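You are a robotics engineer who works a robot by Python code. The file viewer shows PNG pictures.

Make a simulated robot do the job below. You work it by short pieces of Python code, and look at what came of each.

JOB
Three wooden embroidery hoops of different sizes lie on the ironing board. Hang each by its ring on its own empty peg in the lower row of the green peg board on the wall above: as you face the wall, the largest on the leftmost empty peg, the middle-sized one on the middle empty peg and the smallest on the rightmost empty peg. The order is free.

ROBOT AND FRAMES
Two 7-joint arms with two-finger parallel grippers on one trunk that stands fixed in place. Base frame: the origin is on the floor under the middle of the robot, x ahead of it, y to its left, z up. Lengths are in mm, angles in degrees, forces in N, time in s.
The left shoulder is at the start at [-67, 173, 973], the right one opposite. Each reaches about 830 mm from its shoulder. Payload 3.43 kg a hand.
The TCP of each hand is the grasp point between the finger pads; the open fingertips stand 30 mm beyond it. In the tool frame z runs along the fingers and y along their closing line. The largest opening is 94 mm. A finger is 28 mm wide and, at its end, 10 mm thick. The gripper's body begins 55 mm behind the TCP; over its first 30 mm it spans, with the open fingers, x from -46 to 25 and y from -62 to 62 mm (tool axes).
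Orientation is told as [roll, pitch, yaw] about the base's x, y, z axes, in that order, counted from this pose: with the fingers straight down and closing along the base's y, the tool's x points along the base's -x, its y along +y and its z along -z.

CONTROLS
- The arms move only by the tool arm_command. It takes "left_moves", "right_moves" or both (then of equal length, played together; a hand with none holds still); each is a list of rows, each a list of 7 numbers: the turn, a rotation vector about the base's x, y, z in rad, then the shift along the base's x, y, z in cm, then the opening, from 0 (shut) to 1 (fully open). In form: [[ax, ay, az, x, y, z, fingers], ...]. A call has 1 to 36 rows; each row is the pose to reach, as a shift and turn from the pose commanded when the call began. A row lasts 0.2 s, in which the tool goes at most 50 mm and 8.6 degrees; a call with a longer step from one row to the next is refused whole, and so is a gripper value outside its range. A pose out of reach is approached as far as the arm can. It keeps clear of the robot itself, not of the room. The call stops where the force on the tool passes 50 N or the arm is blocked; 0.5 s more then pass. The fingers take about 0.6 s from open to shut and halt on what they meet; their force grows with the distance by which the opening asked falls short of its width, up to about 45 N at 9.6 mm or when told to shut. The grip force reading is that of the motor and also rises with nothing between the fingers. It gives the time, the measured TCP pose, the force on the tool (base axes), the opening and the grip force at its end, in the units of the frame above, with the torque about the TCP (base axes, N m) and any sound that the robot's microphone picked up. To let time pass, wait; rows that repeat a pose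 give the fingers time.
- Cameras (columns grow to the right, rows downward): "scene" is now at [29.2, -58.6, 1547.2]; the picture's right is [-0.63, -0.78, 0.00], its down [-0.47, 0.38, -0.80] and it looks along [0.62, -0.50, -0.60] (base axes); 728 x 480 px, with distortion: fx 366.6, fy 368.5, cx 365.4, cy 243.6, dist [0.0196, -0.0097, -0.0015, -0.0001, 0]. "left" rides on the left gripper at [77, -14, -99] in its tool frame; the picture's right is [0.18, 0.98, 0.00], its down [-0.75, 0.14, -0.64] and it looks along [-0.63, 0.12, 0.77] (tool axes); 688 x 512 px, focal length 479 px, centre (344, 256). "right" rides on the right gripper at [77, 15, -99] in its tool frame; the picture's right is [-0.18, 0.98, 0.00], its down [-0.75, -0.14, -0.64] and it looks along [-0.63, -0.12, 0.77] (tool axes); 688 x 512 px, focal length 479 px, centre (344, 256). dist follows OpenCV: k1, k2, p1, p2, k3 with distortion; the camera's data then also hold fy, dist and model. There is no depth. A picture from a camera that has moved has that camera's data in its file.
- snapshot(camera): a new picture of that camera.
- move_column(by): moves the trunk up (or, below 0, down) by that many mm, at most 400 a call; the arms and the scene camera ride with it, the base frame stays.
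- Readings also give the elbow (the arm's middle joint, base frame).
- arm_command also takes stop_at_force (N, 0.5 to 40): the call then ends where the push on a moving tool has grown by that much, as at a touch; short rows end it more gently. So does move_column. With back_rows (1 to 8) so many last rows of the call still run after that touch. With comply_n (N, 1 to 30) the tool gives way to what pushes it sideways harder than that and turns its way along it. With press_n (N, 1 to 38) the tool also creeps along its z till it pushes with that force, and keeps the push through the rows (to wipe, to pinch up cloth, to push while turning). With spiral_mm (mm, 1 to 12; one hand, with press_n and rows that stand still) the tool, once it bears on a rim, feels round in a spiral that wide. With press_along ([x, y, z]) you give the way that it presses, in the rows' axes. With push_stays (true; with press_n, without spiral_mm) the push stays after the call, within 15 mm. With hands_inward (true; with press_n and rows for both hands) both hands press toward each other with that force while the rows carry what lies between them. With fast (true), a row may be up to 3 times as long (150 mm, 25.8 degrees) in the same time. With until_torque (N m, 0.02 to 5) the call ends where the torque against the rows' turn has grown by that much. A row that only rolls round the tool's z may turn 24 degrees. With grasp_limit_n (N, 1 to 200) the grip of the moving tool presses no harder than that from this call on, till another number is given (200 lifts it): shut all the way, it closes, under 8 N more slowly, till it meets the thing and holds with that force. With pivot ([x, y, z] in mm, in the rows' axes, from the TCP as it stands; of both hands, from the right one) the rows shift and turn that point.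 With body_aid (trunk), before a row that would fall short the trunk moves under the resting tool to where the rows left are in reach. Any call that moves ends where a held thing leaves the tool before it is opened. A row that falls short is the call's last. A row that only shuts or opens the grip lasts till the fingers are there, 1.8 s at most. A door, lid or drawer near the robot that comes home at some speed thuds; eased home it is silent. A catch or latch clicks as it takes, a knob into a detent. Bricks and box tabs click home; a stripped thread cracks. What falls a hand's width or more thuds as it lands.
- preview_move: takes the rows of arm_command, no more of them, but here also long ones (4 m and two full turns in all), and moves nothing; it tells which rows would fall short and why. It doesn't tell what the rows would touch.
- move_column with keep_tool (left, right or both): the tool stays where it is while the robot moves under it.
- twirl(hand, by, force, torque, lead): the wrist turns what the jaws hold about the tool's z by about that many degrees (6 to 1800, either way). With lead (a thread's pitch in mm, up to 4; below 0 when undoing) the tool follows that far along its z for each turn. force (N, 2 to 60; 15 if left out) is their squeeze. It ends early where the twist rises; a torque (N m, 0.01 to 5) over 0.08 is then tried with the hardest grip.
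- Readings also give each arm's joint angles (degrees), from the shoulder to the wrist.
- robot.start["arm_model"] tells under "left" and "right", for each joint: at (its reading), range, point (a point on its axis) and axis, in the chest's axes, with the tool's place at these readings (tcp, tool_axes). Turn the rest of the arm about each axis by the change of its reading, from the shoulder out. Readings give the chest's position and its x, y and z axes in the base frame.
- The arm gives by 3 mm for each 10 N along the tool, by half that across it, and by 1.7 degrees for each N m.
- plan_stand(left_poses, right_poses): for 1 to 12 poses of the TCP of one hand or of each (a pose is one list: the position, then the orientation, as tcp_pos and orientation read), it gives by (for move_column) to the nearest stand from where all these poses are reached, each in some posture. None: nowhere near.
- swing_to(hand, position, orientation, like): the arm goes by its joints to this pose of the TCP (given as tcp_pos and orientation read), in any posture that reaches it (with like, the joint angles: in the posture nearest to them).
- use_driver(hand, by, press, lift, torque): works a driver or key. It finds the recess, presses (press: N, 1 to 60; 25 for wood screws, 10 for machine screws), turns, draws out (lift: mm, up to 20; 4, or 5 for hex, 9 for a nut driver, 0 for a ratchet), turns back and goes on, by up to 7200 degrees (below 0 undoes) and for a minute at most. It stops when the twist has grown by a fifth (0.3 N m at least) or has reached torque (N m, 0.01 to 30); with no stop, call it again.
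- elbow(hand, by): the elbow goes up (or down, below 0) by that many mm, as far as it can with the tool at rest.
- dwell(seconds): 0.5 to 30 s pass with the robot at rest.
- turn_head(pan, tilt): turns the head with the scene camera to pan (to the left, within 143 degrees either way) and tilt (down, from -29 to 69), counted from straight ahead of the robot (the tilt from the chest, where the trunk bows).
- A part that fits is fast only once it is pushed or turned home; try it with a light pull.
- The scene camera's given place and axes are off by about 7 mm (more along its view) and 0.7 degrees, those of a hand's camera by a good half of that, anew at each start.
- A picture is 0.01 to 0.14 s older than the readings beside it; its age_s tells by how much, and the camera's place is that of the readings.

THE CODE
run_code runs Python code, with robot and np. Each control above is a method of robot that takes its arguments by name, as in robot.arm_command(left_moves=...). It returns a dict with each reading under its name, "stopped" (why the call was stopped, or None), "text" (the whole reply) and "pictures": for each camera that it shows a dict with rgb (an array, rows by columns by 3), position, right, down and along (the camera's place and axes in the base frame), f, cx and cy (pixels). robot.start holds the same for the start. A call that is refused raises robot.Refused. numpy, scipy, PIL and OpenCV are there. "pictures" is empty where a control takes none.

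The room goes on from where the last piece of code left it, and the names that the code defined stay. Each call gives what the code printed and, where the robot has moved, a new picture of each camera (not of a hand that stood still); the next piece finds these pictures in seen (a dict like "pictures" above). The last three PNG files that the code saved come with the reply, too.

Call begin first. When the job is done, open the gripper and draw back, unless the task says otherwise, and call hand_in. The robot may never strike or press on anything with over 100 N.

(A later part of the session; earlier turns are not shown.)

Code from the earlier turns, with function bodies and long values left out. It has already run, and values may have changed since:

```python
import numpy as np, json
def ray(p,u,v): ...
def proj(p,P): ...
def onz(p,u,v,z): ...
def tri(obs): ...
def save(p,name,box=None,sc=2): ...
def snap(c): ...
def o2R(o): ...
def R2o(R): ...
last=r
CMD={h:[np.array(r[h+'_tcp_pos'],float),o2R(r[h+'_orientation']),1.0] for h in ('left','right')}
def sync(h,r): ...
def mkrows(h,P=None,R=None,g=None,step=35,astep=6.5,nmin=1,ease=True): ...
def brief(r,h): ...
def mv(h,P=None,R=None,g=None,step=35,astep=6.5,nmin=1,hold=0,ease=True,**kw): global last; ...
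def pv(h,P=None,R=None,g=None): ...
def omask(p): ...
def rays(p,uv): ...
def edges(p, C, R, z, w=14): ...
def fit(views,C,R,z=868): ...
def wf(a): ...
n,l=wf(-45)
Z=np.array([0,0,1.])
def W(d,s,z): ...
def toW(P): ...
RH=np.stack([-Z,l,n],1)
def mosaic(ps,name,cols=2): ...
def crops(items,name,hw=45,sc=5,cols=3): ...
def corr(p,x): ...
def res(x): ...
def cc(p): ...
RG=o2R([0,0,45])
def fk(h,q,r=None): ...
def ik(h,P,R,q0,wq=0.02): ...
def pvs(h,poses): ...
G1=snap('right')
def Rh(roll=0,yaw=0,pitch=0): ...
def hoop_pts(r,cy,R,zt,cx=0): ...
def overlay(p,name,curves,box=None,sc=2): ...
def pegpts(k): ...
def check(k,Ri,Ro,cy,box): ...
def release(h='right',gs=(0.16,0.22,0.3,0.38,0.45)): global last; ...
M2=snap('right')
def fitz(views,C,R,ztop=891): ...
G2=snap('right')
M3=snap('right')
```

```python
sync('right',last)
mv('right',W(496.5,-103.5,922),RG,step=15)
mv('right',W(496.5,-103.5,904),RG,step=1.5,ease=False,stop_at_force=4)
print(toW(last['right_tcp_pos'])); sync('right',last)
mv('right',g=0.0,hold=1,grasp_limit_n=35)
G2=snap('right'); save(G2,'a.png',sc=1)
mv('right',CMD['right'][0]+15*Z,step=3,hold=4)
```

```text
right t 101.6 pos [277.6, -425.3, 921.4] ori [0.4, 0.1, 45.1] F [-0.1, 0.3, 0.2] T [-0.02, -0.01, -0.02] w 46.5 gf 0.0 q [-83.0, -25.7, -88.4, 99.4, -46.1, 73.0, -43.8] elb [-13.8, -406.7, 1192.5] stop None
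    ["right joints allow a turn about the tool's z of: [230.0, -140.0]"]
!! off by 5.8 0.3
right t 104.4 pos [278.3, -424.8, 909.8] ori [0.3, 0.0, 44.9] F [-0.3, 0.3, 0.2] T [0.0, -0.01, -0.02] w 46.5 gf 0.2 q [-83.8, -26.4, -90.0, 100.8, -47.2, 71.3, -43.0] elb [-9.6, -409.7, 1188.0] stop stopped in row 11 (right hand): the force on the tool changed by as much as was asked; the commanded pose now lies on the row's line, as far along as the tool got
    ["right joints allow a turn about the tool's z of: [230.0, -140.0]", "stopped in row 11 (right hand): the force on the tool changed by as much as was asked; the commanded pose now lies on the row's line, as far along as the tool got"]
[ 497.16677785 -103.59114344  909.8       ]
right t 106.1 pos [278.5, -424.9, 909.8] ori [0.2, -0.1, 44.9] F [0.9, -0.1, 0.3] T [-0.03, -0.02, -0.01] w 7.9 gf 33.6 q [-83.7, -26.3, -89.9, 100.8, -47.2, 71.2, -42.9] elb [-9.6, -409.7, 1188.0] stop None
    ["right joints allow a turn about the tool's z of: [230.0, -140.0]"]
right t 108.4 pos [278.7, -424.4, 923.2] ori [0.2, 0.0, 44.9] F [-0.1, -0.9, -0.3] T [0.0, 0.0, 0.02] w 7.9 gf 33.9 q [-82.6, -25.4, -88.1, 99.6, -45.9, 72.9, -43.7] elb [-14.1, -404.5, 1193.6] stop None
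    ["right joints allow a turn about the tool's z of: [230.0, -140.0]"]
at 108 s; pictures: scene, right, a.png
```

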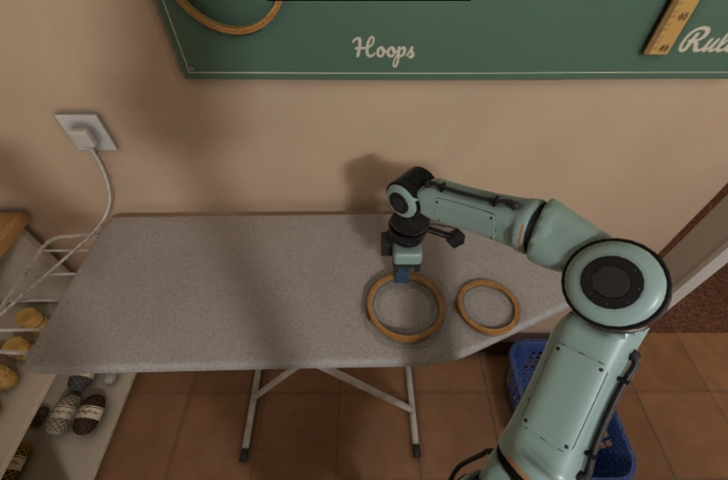

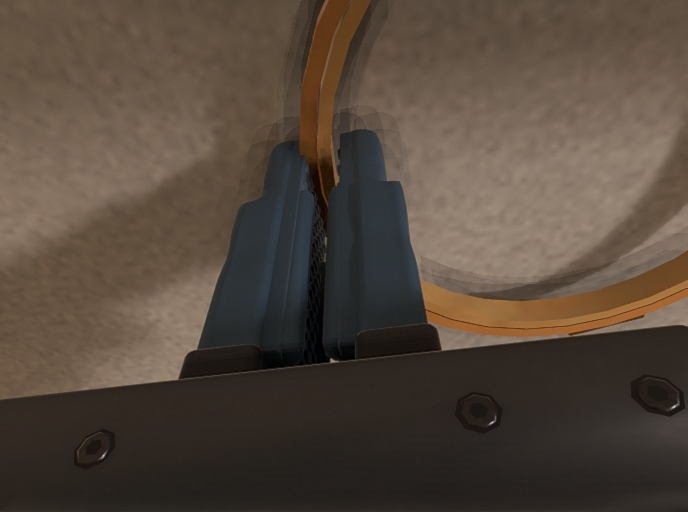

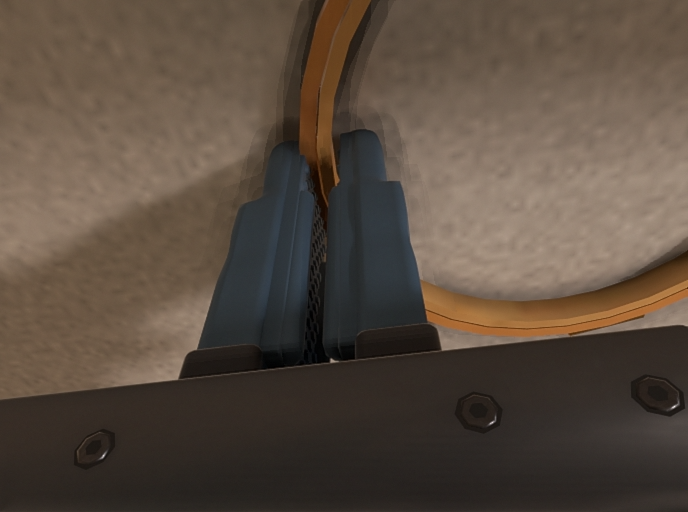

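```python
T0=snap('right')
r=robot.dwell(seconds=3); T1=snap('right')
rows=[[0,0,0,0,0,z,0] for z in (1.0,0,1.0,0,1.0,0,0)]
r=robot.arm_command(right_moves=rows); brief(r,'right'); last=r
T2=snap('right')
def prof(p):
    a=p['rgb'].astype(float); m=(a[...,0]-a[...,2])/(a[...,0]+1)>0.47
    out=[]
    for v in (10,60,120): 
        w=np.where(m[v,280:400])[0]; out.append((w.min()+280,w.max()+280) if len(w) else None)
    for u in (460,540,680):
        w=np.where(m[230:340,u])[0]; out.append((w.min()+230,w.max()+230) if len(w) else None)
    return [tuple(map(int,o)) if o else o for o in out]
for p in (G2,T0,T1,T2): print(prof(p))
crops([(G1,330,160),(G2,330,160),(T2,330,160)],'a.png',hw=60,sc=4)
```

```text
right t 113.1 pos [278.3, -423.1, 924.3] ori [0.3, 0.0, 44.9] F [-0.1, -0.5, -0.7] T [-0.01, 0.02, 0.01] w 7.9 gf 33.8 q [-82.4, -25.1, -88.0, 99.5, -45.6, 73.0, -44.0] elb [-14.9, -402.0, 1192.5] stop None
    ["right joints allow a turn about the tool's z of: [230.0, -140.0]"]
[(319, 367), (306, 346), (298, 332), (294, 329), (300, 335), (255, 299)]
[(319, 366), (306, 345), (300, 332), (294, 329), (300, 335), (255, 299)]
[(319, 367), (306, 345), (300, 332), (295, 329), (300, 335), (255, 299)]
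[(319, 367), (307, 345), (300, 332), (295, 329), (300, 335), (255, 299)]
origin 270 100
origin 270 100
origin 270 100
at 113 s; pictures: scene, a.png
```

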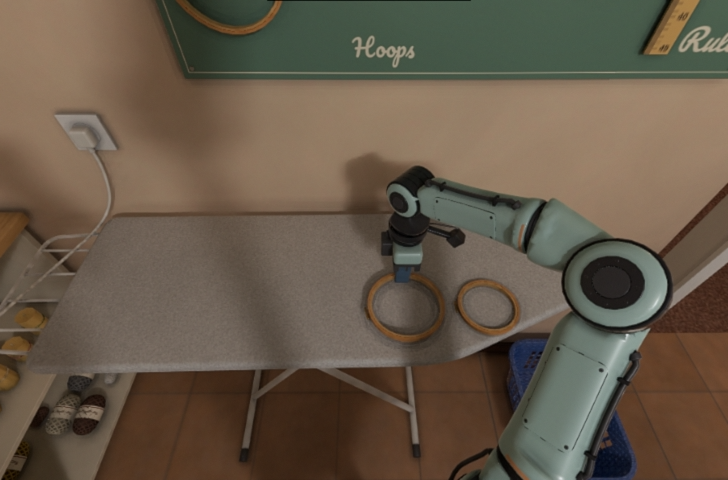

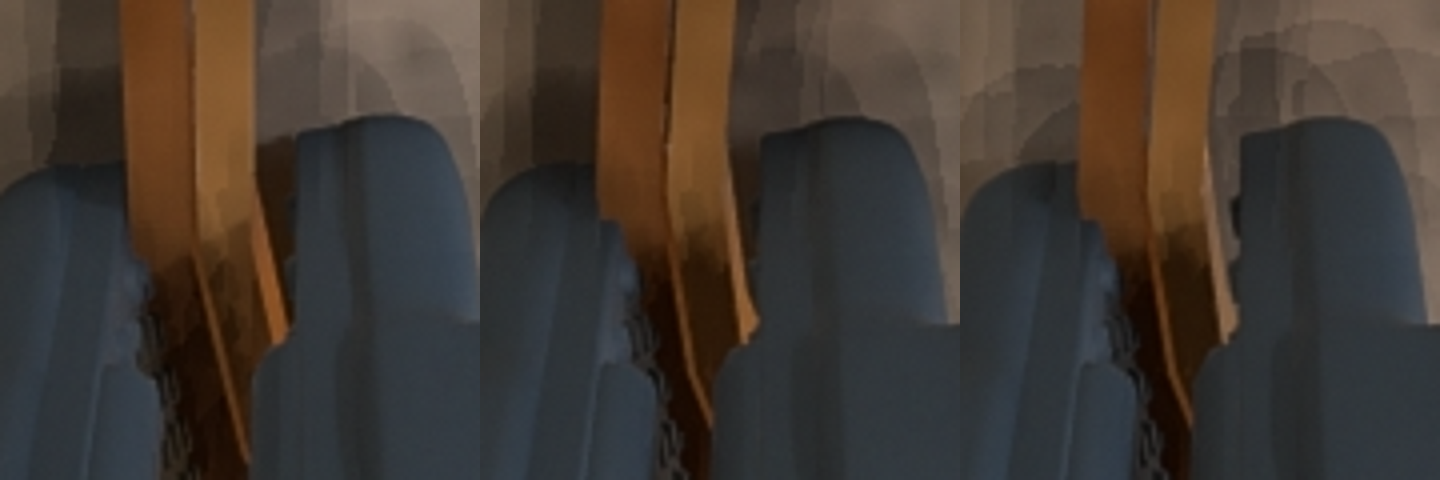

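```python
def intool(p,Ptcp,Rt,R):
    C=Ptcp+Rt@np.array([0,R,19.]); x=fitz([p],C[:2],R,ztop=Ptcp[2]-19)
    c=Rt.T@(np.array([x[0],x[1],Ptcp[2]-19])-Ptcp); print('tool centre',c.round(1)); return c
cL=intool(G1,np.array([445.0,-288.1,909.9]),o2R([-0.1,-0.1,45.3]),86)
cM=intool(T2,np.array(last['right_tcp_pos']),o2R(last['right_orientation']),72)
sync('right',last)
mv('right',W(490,-100,1100),RG,step=20)
robot.turn_head(pan=-45,tilt=20)
mv('right',W(530,-100,1385),RH,step=22,astep=4)
print(prof(snap('right')))
```

```text
[23] [436.3 102.1 890.9] [88.  89.4] 2.23
tool centre [ 8.5 82.2 18.8]
[19] [ 426.2 -108.8  905.3] [70.4 78.9] 0.19
tool centre [ 6.6 69.6 19.4]
right t 115.8 pos [275.4, -417.3, 1101.2] ori [0.2, 0.0, 44.9] F [0.7, 0.6, -0.4] T [0.0, -0.04, -0.02] w 7.9 gf 33.0 q [-76.9, -15.9, -73.2, 74.5, -35.8, 98.7, -52.6] elb [-8.4, -360.1, 1233.1] stop None
    ["right joints allow a turn about the tool's z of: [230.0, -130.0]"]
right t 124.0 pos [303.4, -447.0, 1384.9] ori [-121.0, -89.6, 75.9] F [0.1, -0.3, 0.8] T [0.03, 0.04, -0.03] w 7.9 gf 34.2 q [-24.8, -24.4, -6.4, 90.9, -102.6, 55.2, 66.8] elb [-112.3, -321.8, 1260.1] stop None
    ["right joints allow a turn about the tool's z of: [110.0, -240.0]"]
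[(323, 364), (308, 343), (301, 331), (294, 329), (300, 335), (246, 299)]
at 124 s; pictures: scene, right
```

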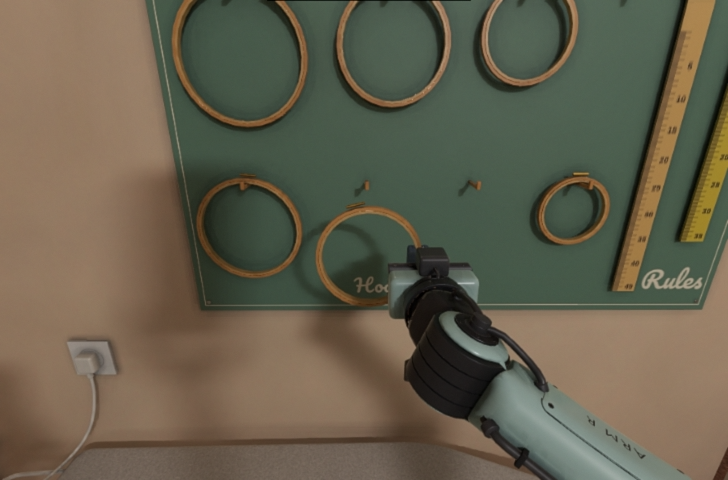

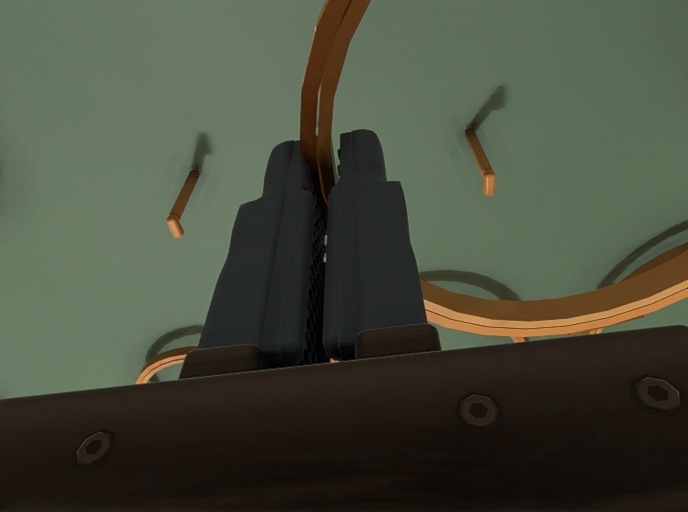

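```python
PEG={1:173,2:-28,3:-208}
def check(k,Ri,Ro,cy,box,cx=0):
    cs=[(hoop_pts(last,cy,Ri,19,cx),(255,0,0)),(hoop_pts(last,cy,Ro,19,cx),(255,0,0)),(pegpts(k),(255,255,0))]
    a=snap('scene'); overlay(a,'a.png',cs,box,4); return a
pvs('right',[(W(610,-100,1410),Rh(10)),(W(661,-100,1410),Rh(10)),(W(661,-100,1380),Rh(10))])
mv('right',W(615,-100,1410),Rh(10),step=15,astep=3)
print(toW(last['right_tcp_pos']))
_=check(2,67.5,76.5,72,(260,130,500,330),7)
```

```text
every row is in reach
right t 126.2 pos [362.4, -506.4, 1410.6] ori [90.2, -80.2, -135.2] F [-0.1, -0.3, -1.5] T [0.02, 0.02, 0.01] w 7.9 gf 33.0 q [-25.7, -11.0, -20.2, 67.6, -89.4, 42.0, 65.2] elb [-37.8, -308.0, 1266.9] stop None
    ["right joints allow a turn about the tool's z of: [100.0, -230.0]"]
[ 614.33437149 -101.82337649 1410.6       ]
at 126 s; pictures: scene, right, a.png
```

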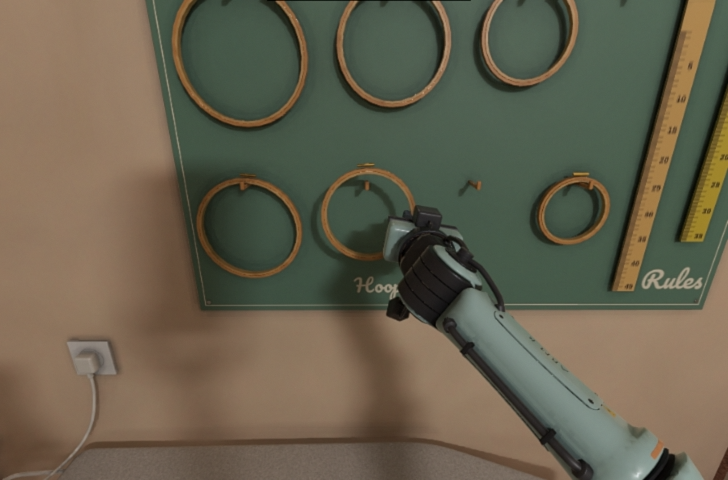

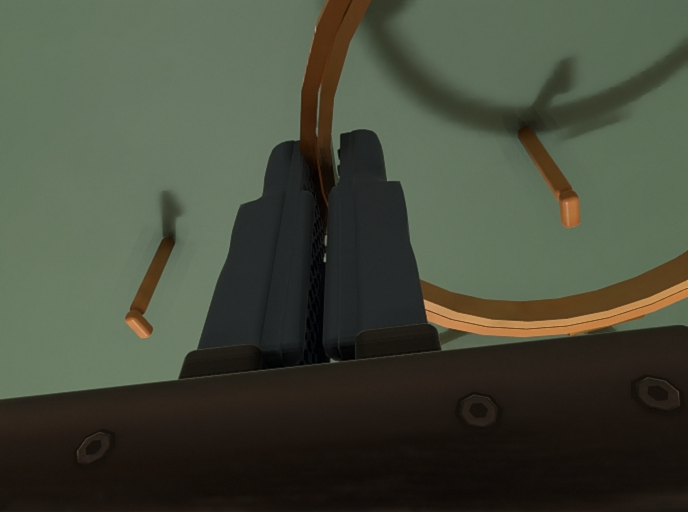

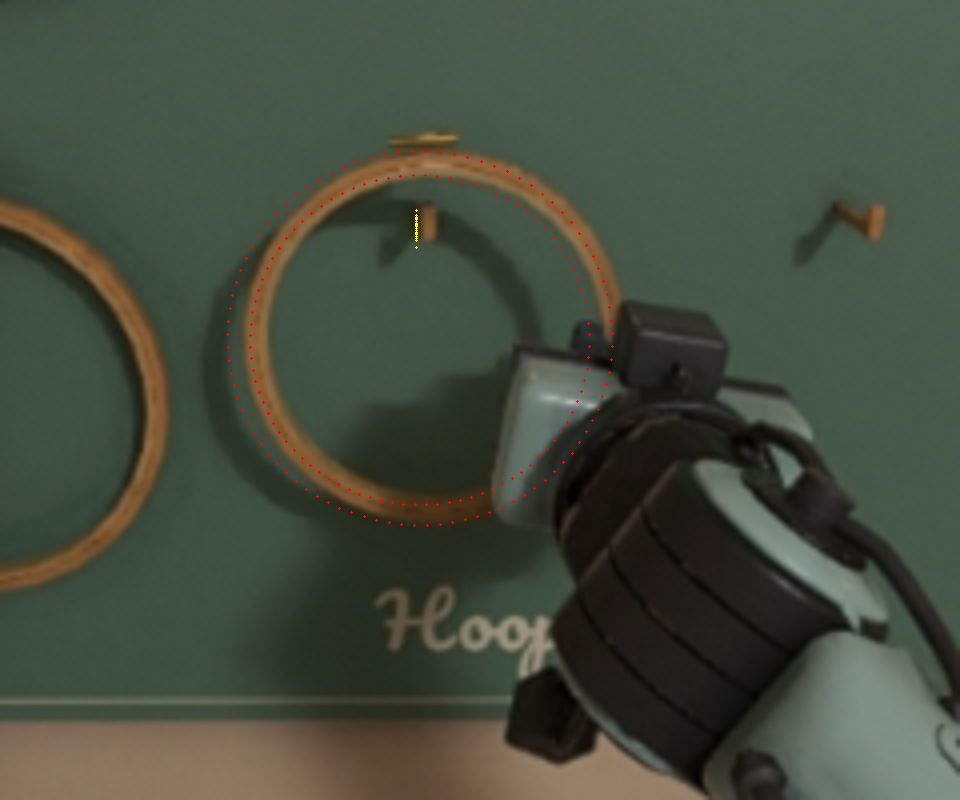

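```python
mv('right',W(620,-97.5,1410),Rh(10),step=5)
mv('right',W(661,-97.5,1410),Rh(10),step=4,ease=False,stop_at_force=3)
print(toW(last['right_tcp_pos']))
_=check(2,67.5,76.5,72,(260,130,500,330),7)
```

```text
right t 127.0 pos [367.7, -507.4, 1409.7] ori [90.5, -80.2, -135.4] F [-0.2, 0.0, -1.1] T [0.02, 0.04, -0.01] w 7.9 gf 33.0 q [-25.6, -9.8, -21.2, 66.3, -88.3, 41.1, 64.8] elb [-35.8, -303.5, 1268.2] stop None
    ["right joints allow a turn about the tool's z of: [100.0, -230.0]"]
right t 129.7 pos [396.6, -536.3, 1410.3] ori [90.1, -80.2, -135.3] F [-0.7, -0.4, 0.2] T [0.01, -0.01, 0.02] w 7.9 gf 33.1 q [-22.5, -1.3, -30.3, 54.7, -71.7, 33.3, 55.9] elb [10.5, -293.2, 1267.5] stop None
    ["right joints allow a turn about the tool's z of: [110.0, -220.0]"]
[ 659.65991617  -98.78281733 1410.3       ]
at 130 s; pictures: scene, right, a.png
```

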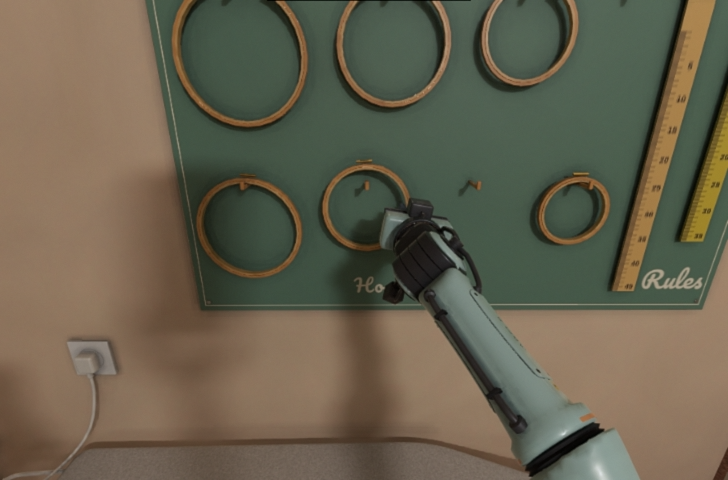

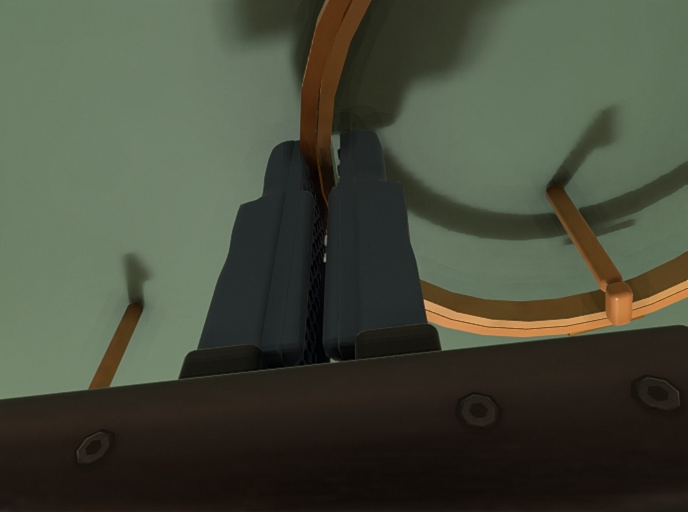

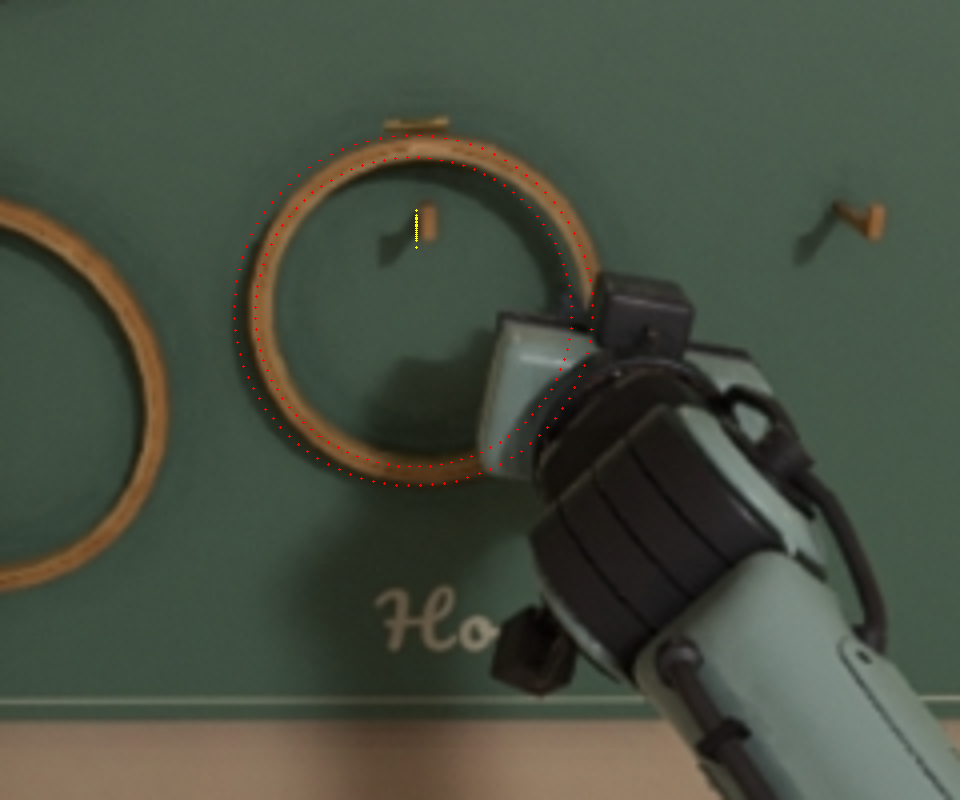

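```python
mv('right',W(661,-98,1395),Rh(10),step=4,ease=False,stop_at_force=3)
if not last['stopped']:
    mv('right',W(661,-98,1377),Rh(10),step=1,ease=False,stop_at_force=2.5)
print(toW(last['right_tcp_pos']))
_=check(2,67.5,76.5,72,(260,130,500,330),7)
```

```text
right t 131.1 pos [397.8, -538.1, 1395.2] ori [90.5, -80.2, -135.4] F [-0.2, 0.0, -0.5] T [-0.02, 0.01, -0.01] w 7.9 gf 33.7 q [-22.2, -3.0, -29.6, 59.8, -78.0, 32.2, 62.2] elb [-1.7, -291.1, 1268.7] stop None
    ["right joints allow a turn about the tool's z of: [110.0, -230.0]"]
!! off by 9.2 0.2
right t 133.9 pos [397.4, -538.3, 1386.0] ori [90.7, -80.0, -135.8] F [-0.8, -0.3, -0.1] T [0.06, -0.06, 0.0] w 7.9 gf 33.5 q [-21.8, -4.2, -28.9, 63.0, -82.1, 31.8, 66.6] elb [-6.6, -297.0, 1266.9] stop stopped in row 12 (right hand): the force on the tool changed by as much as was asked; the commanded pose now lies on the row's line, as far along as the tool got
    ["right joints allow a turn about the tool's z of: [100.0, -230.0]", "stopped in row 12 (right hand): the force on the tool changed by as much as was asked; the commanded pose now lies on the row's line, as far along as the tool got"]
[ 661.63981516  -99.63134547 1386.        ]
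at 134 s; pictures: scene, right, a.png
```

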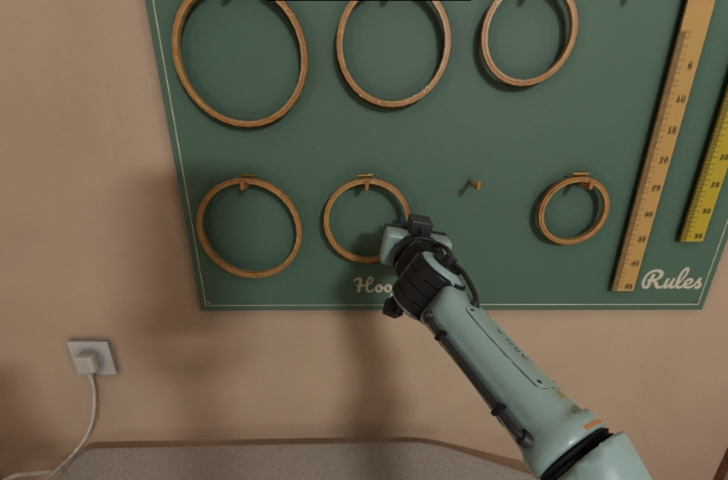

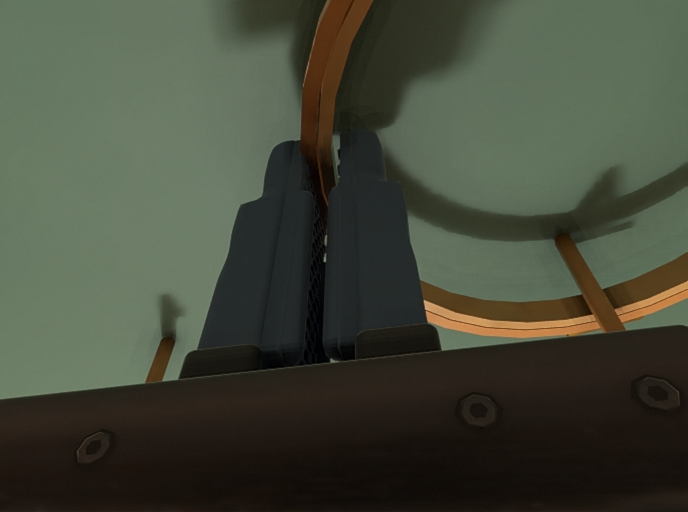

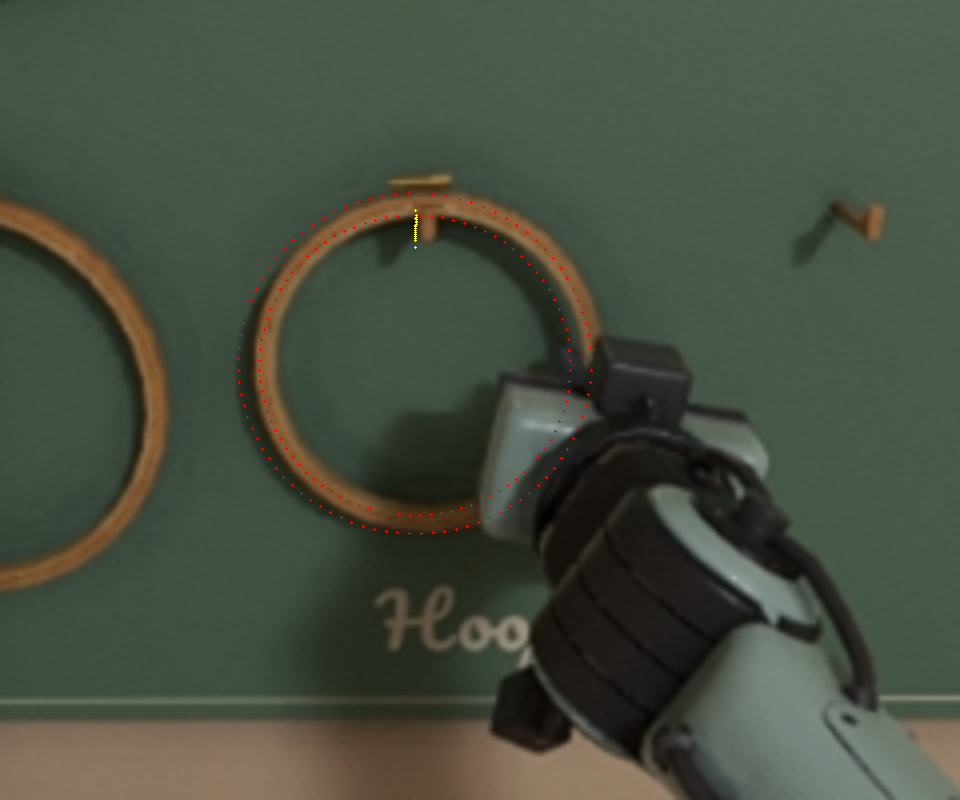

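```python
release(gs=(0.13,0.2,0.28,0.36,0.45))
r=robot.dwell(seconds=1.5); sync('right',r)
save(snap('scene'),'a.png',(260,130,500,330),4)
```

```text
right t 136.1 pos [397.9, -538.0, 1385.8] ori [90.6, -80.0, -135.7] F [-0.7, 0.7, -0.1] T [0.01, -0.03, -0.01] w 42.8 gf 0.1 q [-21.8, -4.1, -28.9, 63.0, -82.1, 31.8, 66.6] elb [-6.6, -297.0, 1266.9] stop None
    ["right joints allow a turn about the tool's z of: [100.0, -230.0]"]
at 138 s; pictures: scene, right, a.png
```

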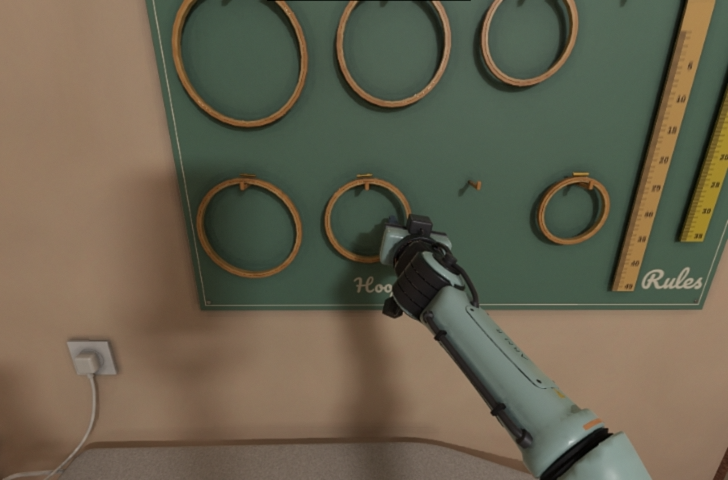

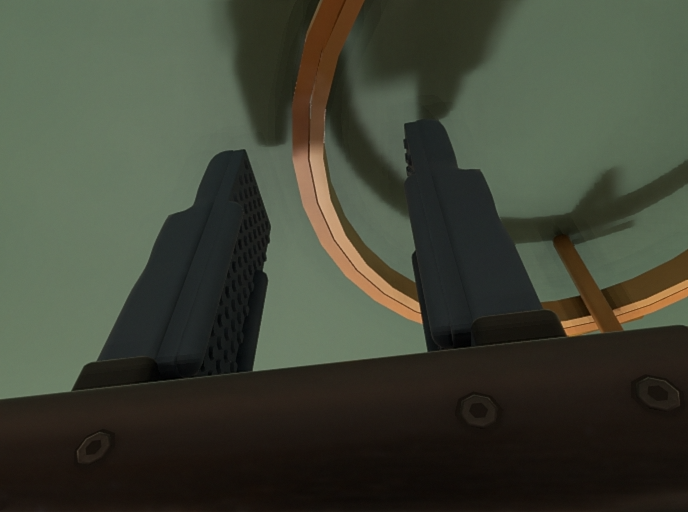

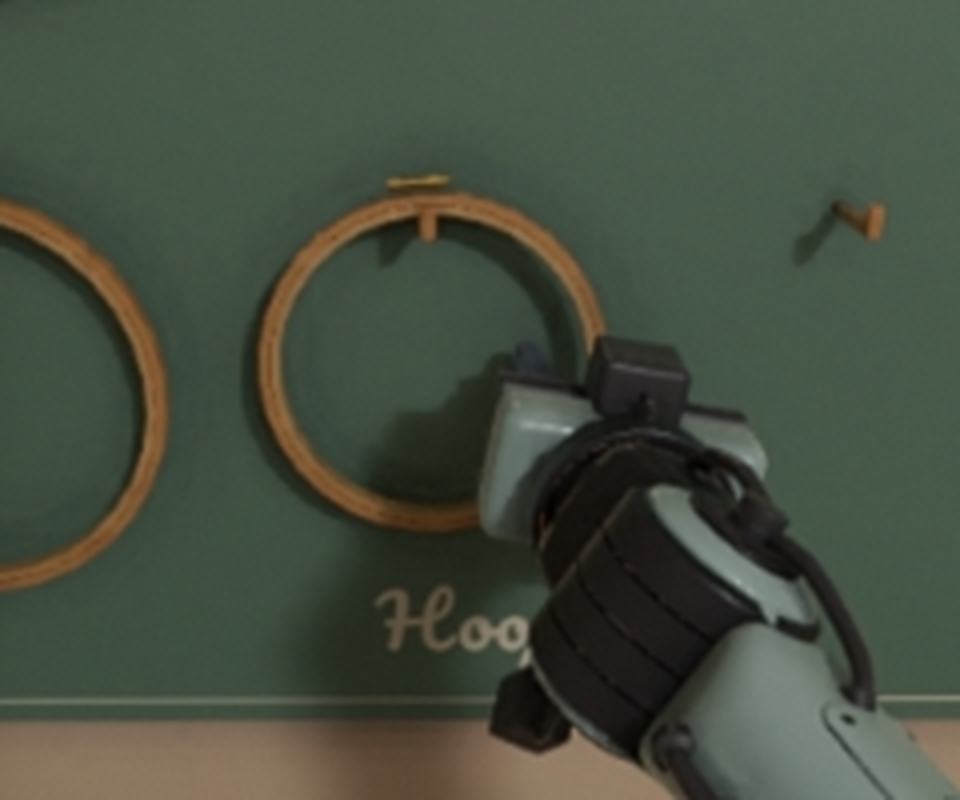

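```python
mv('right',CMD['right'][0]-50*n,step=8)
mv('right',W(530,-130,1370),RH,step=20)
pvs('right',[(W(460,-290,1080),RG),(W(487,-277,970),RG),(W(487,-277,908),RG),(W(487,-277,1100),RG),(W(530,-265,1400),RH),(W(661,-265,1425),Rh(5)),(W(661,-265,1395),Rh(5))])
```

```text
right t 139.8 pos [361.4, -502.2, 1385.5] ori [90.7, -79.9, -136.0] F [0.4, 0.3, -0.2] T [-0.03, 0.02, -0.02] w 42.8 gf 0.0 q [-23.3, -13.5, -18.6, 75.6, -95.8, 41.3, 73.8] elb [-54.1, -312.1, 1267.0] stop None
    ["right joints allow a turn about the tool's z of: [100.0, -240.0]"]
right t 141.7 pos [282.6, -465.4, 1368.9] ori [13.1, -89.8, -58.1] F [-0.7, -0.2, 0.4] T [-0.03, 0.03, -0.01] w 42.8 gf 0.0 q [-20.6, -28.9, -7.1, 95.3, -101.5, 50.6, 67.6] elb [-140.0, -321.0, 1255.6] stop None
    ["right joints allow a turn about the tool's z of: [110.0, -240.0]"]
every row is in reach
at 142 s; pictures: scene, right
```

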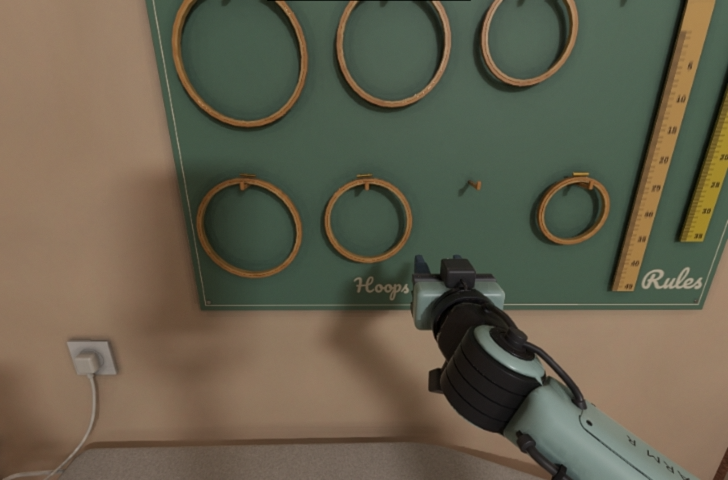

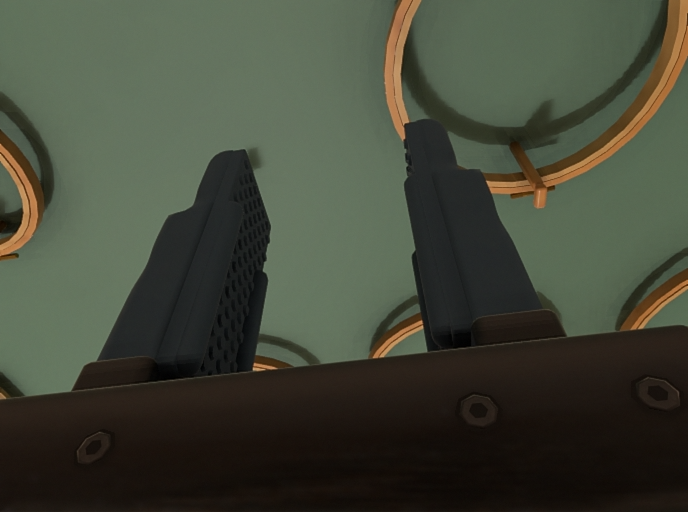

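```python
robot.turn_head(pan=-50,tilt=50)
mv('right',W(460,-295,1080),RG,g=0.5,step=28,astep=5.5); N1=snap('right')
mv('right',W(487,-279,965),RG,step=25); N2=snap('right')
fitz([N1],[113,-502],57); fitz([N2],[113,-502],57); print(toW(last['right_tcp_pos']))
save(N1,'a.png',sc=1)
```

```text
right t 148.3 pos [115.4, -533.3, 1081.1] ori [0.3, 0.3, 45.2] F [-0.5, 0.1, 0.1] T [-0.03, -0.01, 0.01] w 46.8 gf 0.1 q [-43.5, -35.6, -50.2, 83.7, -47.2, 102.2, -68.3] elb [-135.5, -394.8, 1198.4] stop None
    ["right joints allow a turn about the tool's z of: [270.0, -110.0]"]
right t 150.2 pos [149.2, -541.6, 965.3] ori [0.1, 0.4, 45.1] F [0.1, 0.1, -0.3] T [0.01, 0.0, 0.01] w 46.8 gf 0.0 q [-51.7, -37.7, -67.0, 95.7, -51.2, 84.5, -63.6] elb [-124.0, -422.3, 1178.7] stop None
    ["right joints allow a turn about the tool's z of: [270.0, -120.0]"]
[47] [ 437.  -278.1  891. ] [51.9 61.8] 0.26
[37] [ 433.9 -276.9  891. ] [52.9 62.3] 0.15
[ 488.46936444 -277.46870094  965.3       ]
at 150 s; pictures: scene, right, a.png
```

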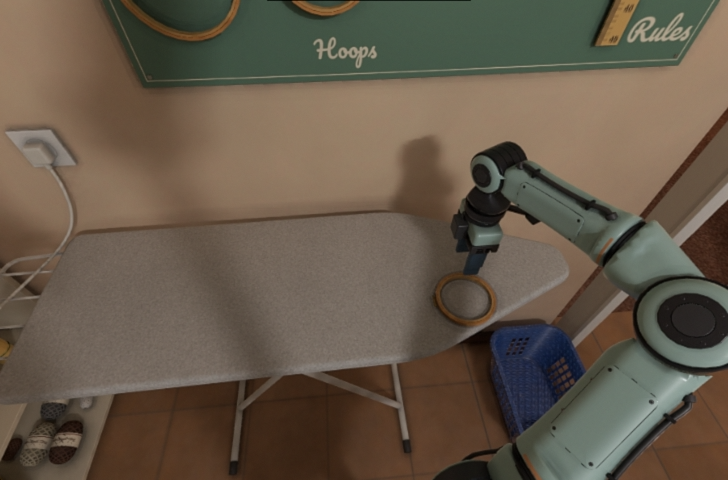

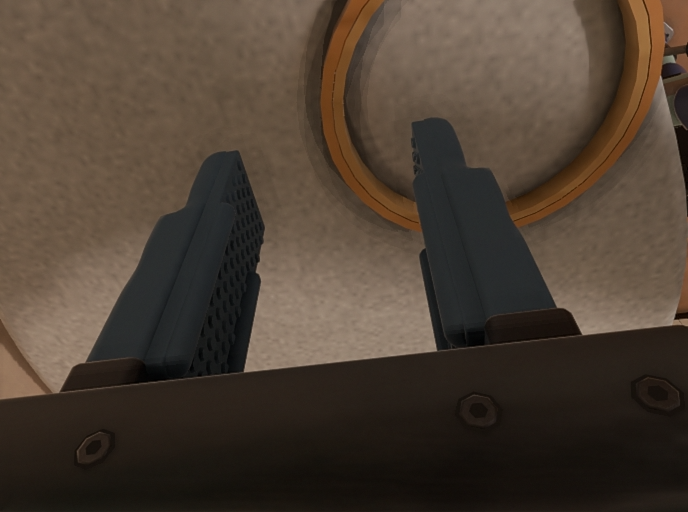

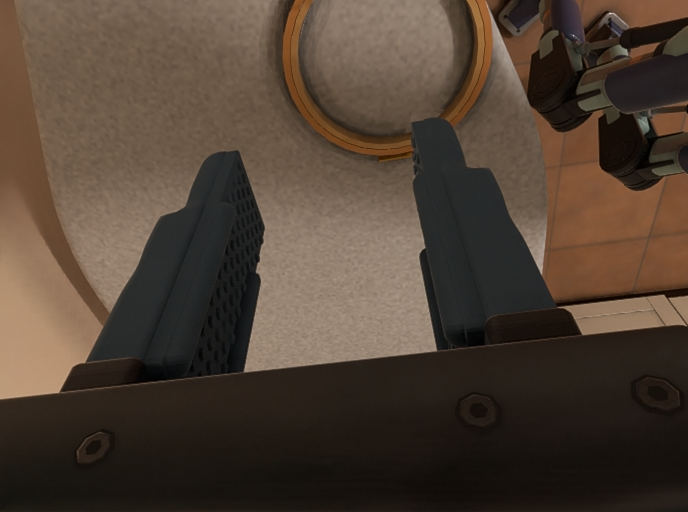

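```python
sync('right',last)
mv('right',W(485.5,-279,922),RG,step=15)
mv('right',W(485.5,-279,904),RG,step=1.5,ease=False,stop_at_force=4)
print(toW(last['right_tcp_pos'])); sync('right',last)
```

```text
right t 151.6 pos [145.4, -539.4, 921.3] ori [0.1, -0.2, 45.1] F [0.1, 0.1, 0.3] T [-0.07, -0.01, -0.02] w 46.8 gf 0.2 q [-52.8, -40.5, -71.0, 100.7, -54.3, 79.2, -61.6] elb [-134.4, -430.5, 1161.6] stop None
    ["right joints allow a turn about the tool's z of: [330.0, -120.0]"]
!! off by 5.3 0.2
right t 154.4 pos [144.2, -540.2, 909.0] ori [0.1, -0.1, 45.1] F [0.1, -1.0, 0.4] T [-0.01, 0.0, 0.02] w 46.8 gf 0.2 q [-53.5, -40.8, -72.8, 101.6, -55.2, 77.6, -61.2] elb [-130.4, -432.5, 1158.2] stop stopped in row 12 (right hand): the force on the tool changed by as much as was asked; the commanded pose now lies on the row's line, as far along as the tool got
    ["right joints allow a turn about the tool's z of: [270.0, -120.0]", "stopped in row 12 (right hand): the force on the tool changed by as much as was asked; the commanded pose now lies on the row's line, as far along as the tool got"]
[ 483.94388104 -280.01428535  909.        ]
at 154 s; pictures: scene, right
```

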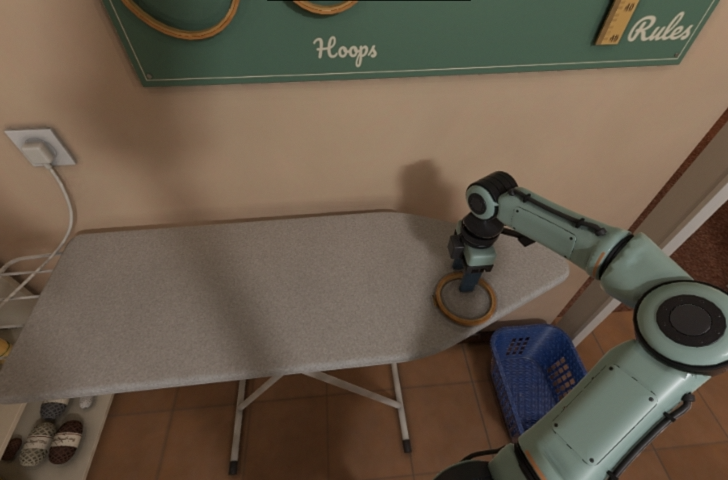

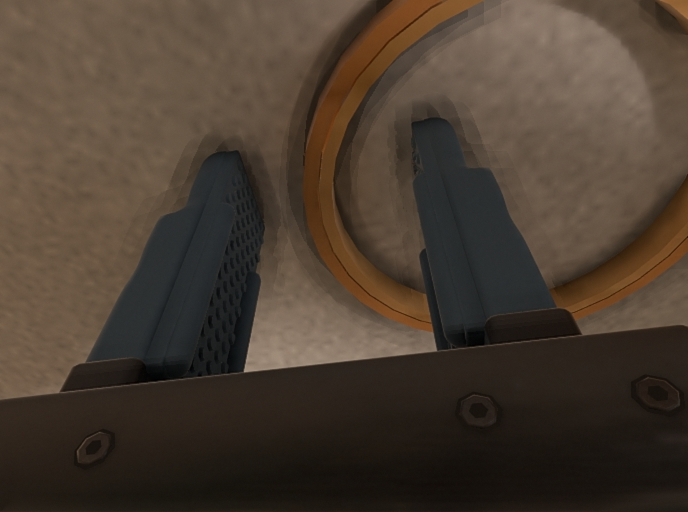

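```python
mv('right',g=0.0,hold=1,grasp_limit_n=35)
G3=snap('right'); save(G3,'a.png',sc=1)
mv('right',CMD['right'][0]+15*Z,step=3,hold=4)
T0=snap('right')
if last['right_width']>5:
    robot.dwell(seconds=2)
    rows=[[0,0,0,0,0,z,0] for z in (1.0,0,1.0,0,0)]
    r=robot.arm_command(right_moves=rows); brief(r,'right'); last=r
T2=snap('right')
for p in (G3,T0,T2): print(prof(p))
cS=intool(T2,np.array(last['right_tcp_pos']),o2R(last['right_orientation']),57)
```

```text
right t 156.7 pos [144.7, -539.8, 909.0] ori [-0.1, -0.2, 45.0] F [0.5, -0.1, -0.2] T [0.01, 0.01, 0.04] w 9.6 gf 29.1 q [-53.5, -40.8, -72.8, 101.6, -55.1, 77.5, -61.1] elb [-131.3, -429.1, 1158.3] stop None
    ["right joints allow a turn about the tool's z of: [270.0, -120.0]"]
right t 159.0 pos [142.6, -539.6, 923.4] ori [-0.2, -0.2, 45.0] F [1.4, 0.3, 0.5] T [0.01, -0.01, 0.0] w 9.6 gf 29.5 q [-52.1, -40.1, -70.6, 100.7, -53.9, 79.0, -62.0] elb [-132.3, -427.1, 1165.9] stop None
    ["right joints allow a turn about the tool's z of: [330.0, -120.0]"]
right t 162.3 pos [145.1, -539.7, 922.8] ori [0.2, -0.3, 45.1] F [-0.1, -0.9, -0.2] T [0.03, -0.04, -0.03] w 9.6 gf 30.0 q [-52.5, -39.7, -71.2, 100.3, -53.4, 79.0, -62.2] elb [-129.5, -425.1, 1166.2] stop None
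    ["right joints allow a turn about the tool's z of: [330.0, -120.0]"]
[(344, 399), (319, 370), (307, 344), (281, 318), (276, 317), (230, 250)]
[(353, 399), (324, 370), (309, 343), (281, 318), (276, 316), (230, 326)]
[(353, 399), (325, 370), (309, 344), (281, 318), (276, 316), (230, 326)]
[29] [ 429.7 -281.6  903.8] [53.8 63. ] 0.18
tool centre [ 2.6 54.4 19.2]
at 162 s; pictures: scene, right, a.png
```

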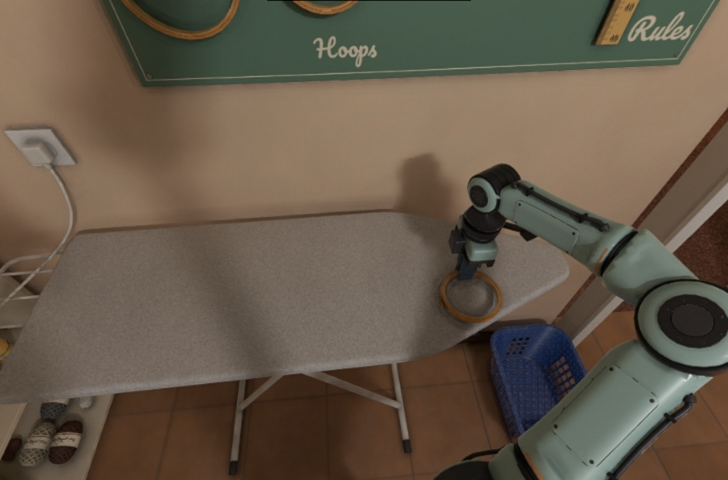

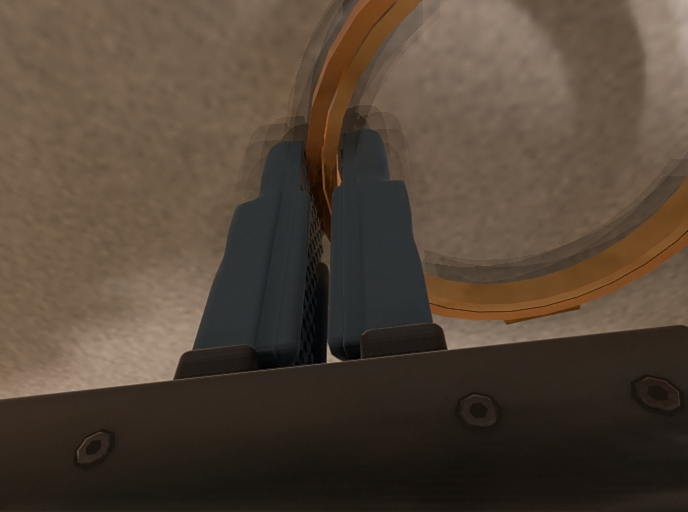

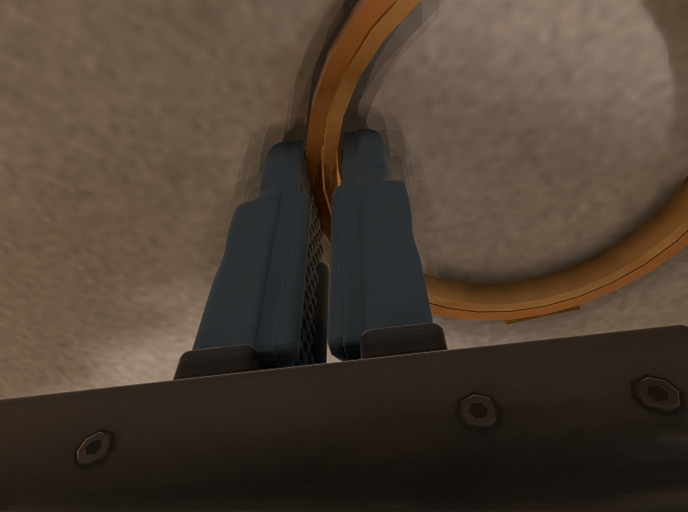

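```python
sync('right',last)
pvs('right',[(W(480,-270,1100),RG),(W(530,-265,1400),RH),(W(661,-265,1426),Rh(5)),(W(661,-265,1398),Rh(5))])
mv('right',W(480,-270,1100),RG,step=20)
robot.turn_head(pan=-58,tilt=20)
mv('right',W(530,-265,1400),RH,step=22,astep=4)
print(prof(snap('right')))
_=check(3,52.5,62,57,(270,130,510,330),3)
```

```text
every row is in reach
right t 165.1 pos [146.3, -532.0, 1100.9] ori [0.1, -0.1, 45.0] F [0.2, -0.2, -0.5] T [0.0, -0.04, -0.03] w 9.6 gf 30.2 q [-48.4, -29.5, -55.1, 75.7, -43.8, 103.3, -69.8] elb [-99.5, -389.5, 1212.4] stop None
    ["right joints allow a turn about the tool's z of: [260.0, -110.0]"]
right t 173.4 pos [186.4, -563.5, 1401.7] ori [-162.0, -89.8, 116.8] F [0.4, 0.6, 0.3] T [-0.03, 0.01, 0.0] w 9.6 gf 30.0 q [6.6, -34.5, -13.0, 85.1, -57.1, 23.9, 30.1] elb [-176.3, -261.1, 1262.8] stop None
    ["right joints allow a turn about the tool's z of: [230.0, -210.0]"]
[(353, 399), (326, 369), (310, 341), (283, 339), (277, 332), (230, 264)]
at 173 s; pictures: scene, right, a.png
```

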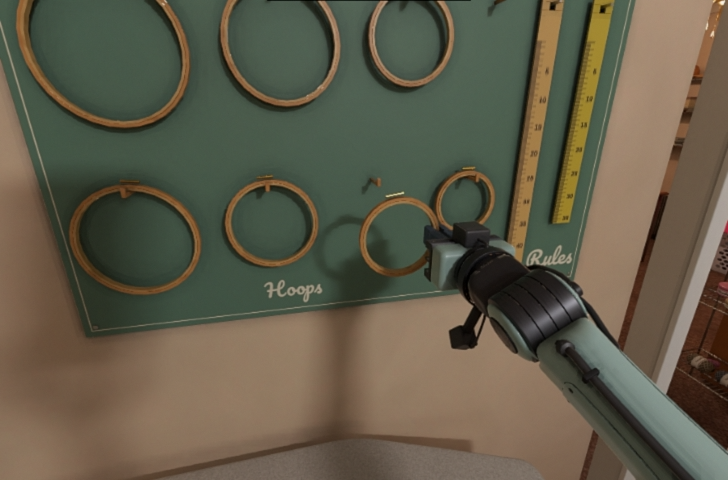

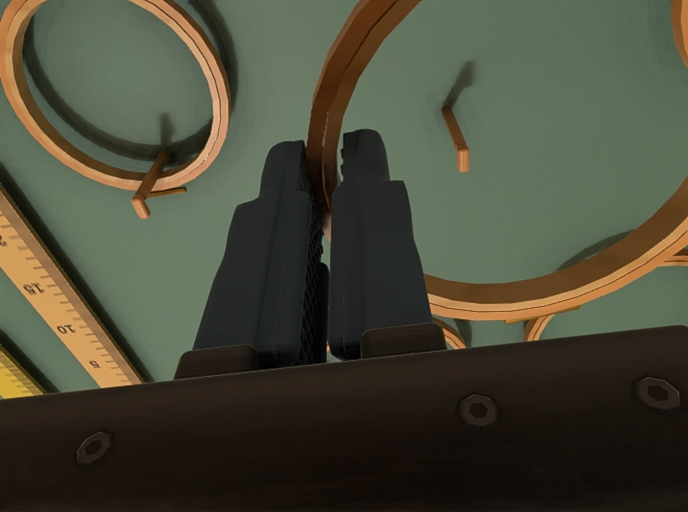

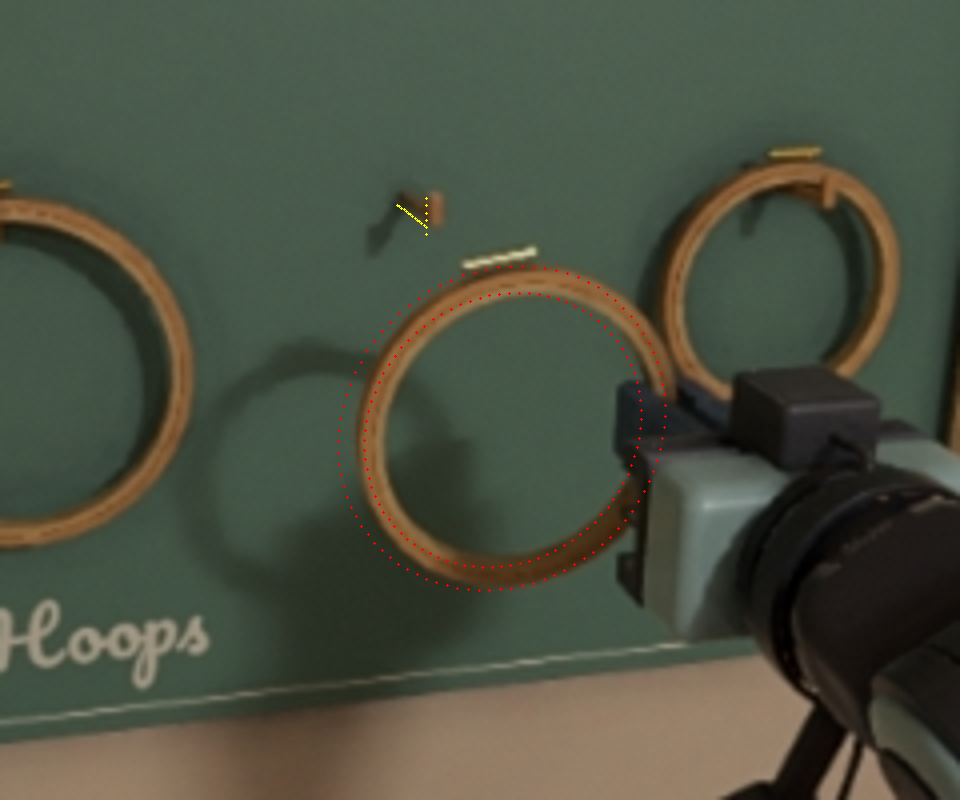

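```python
pvs('right',[(W(615,-264,1424),Rh(9)),(W(661,-264,1424),Rh(9)),(W(661,-264,1395),Rh(9))])
mv('right',W(615,-264,1424),Rh(9),step=14,astep=3)
print(toW(last['right_tcp_pos']))
_=check(3,52.5,62,57,(270,130,510,330),3)
```

```text
every row is in reach
right t 175.7 pos [246.6, -622.0, 1425.4] ori [90.8, -81.1, -135.7] F [0.4, 0.2, -0.9] T [0.0, 0.01, 0.0] w 9.6 gf 29.5 q [-10.2, -18.6, -29.6, 60.8, -44.0, 27.0, 23.7] elb [-89.7, -310.3, 1266.3] stop None
    ["right joints allow a turn about the tool's z of: [200.0, -210.0]"]
[ 614.19295014 -265.44788566 1425.4       ]
at 176 s; pictures: scene, right, a.png
```

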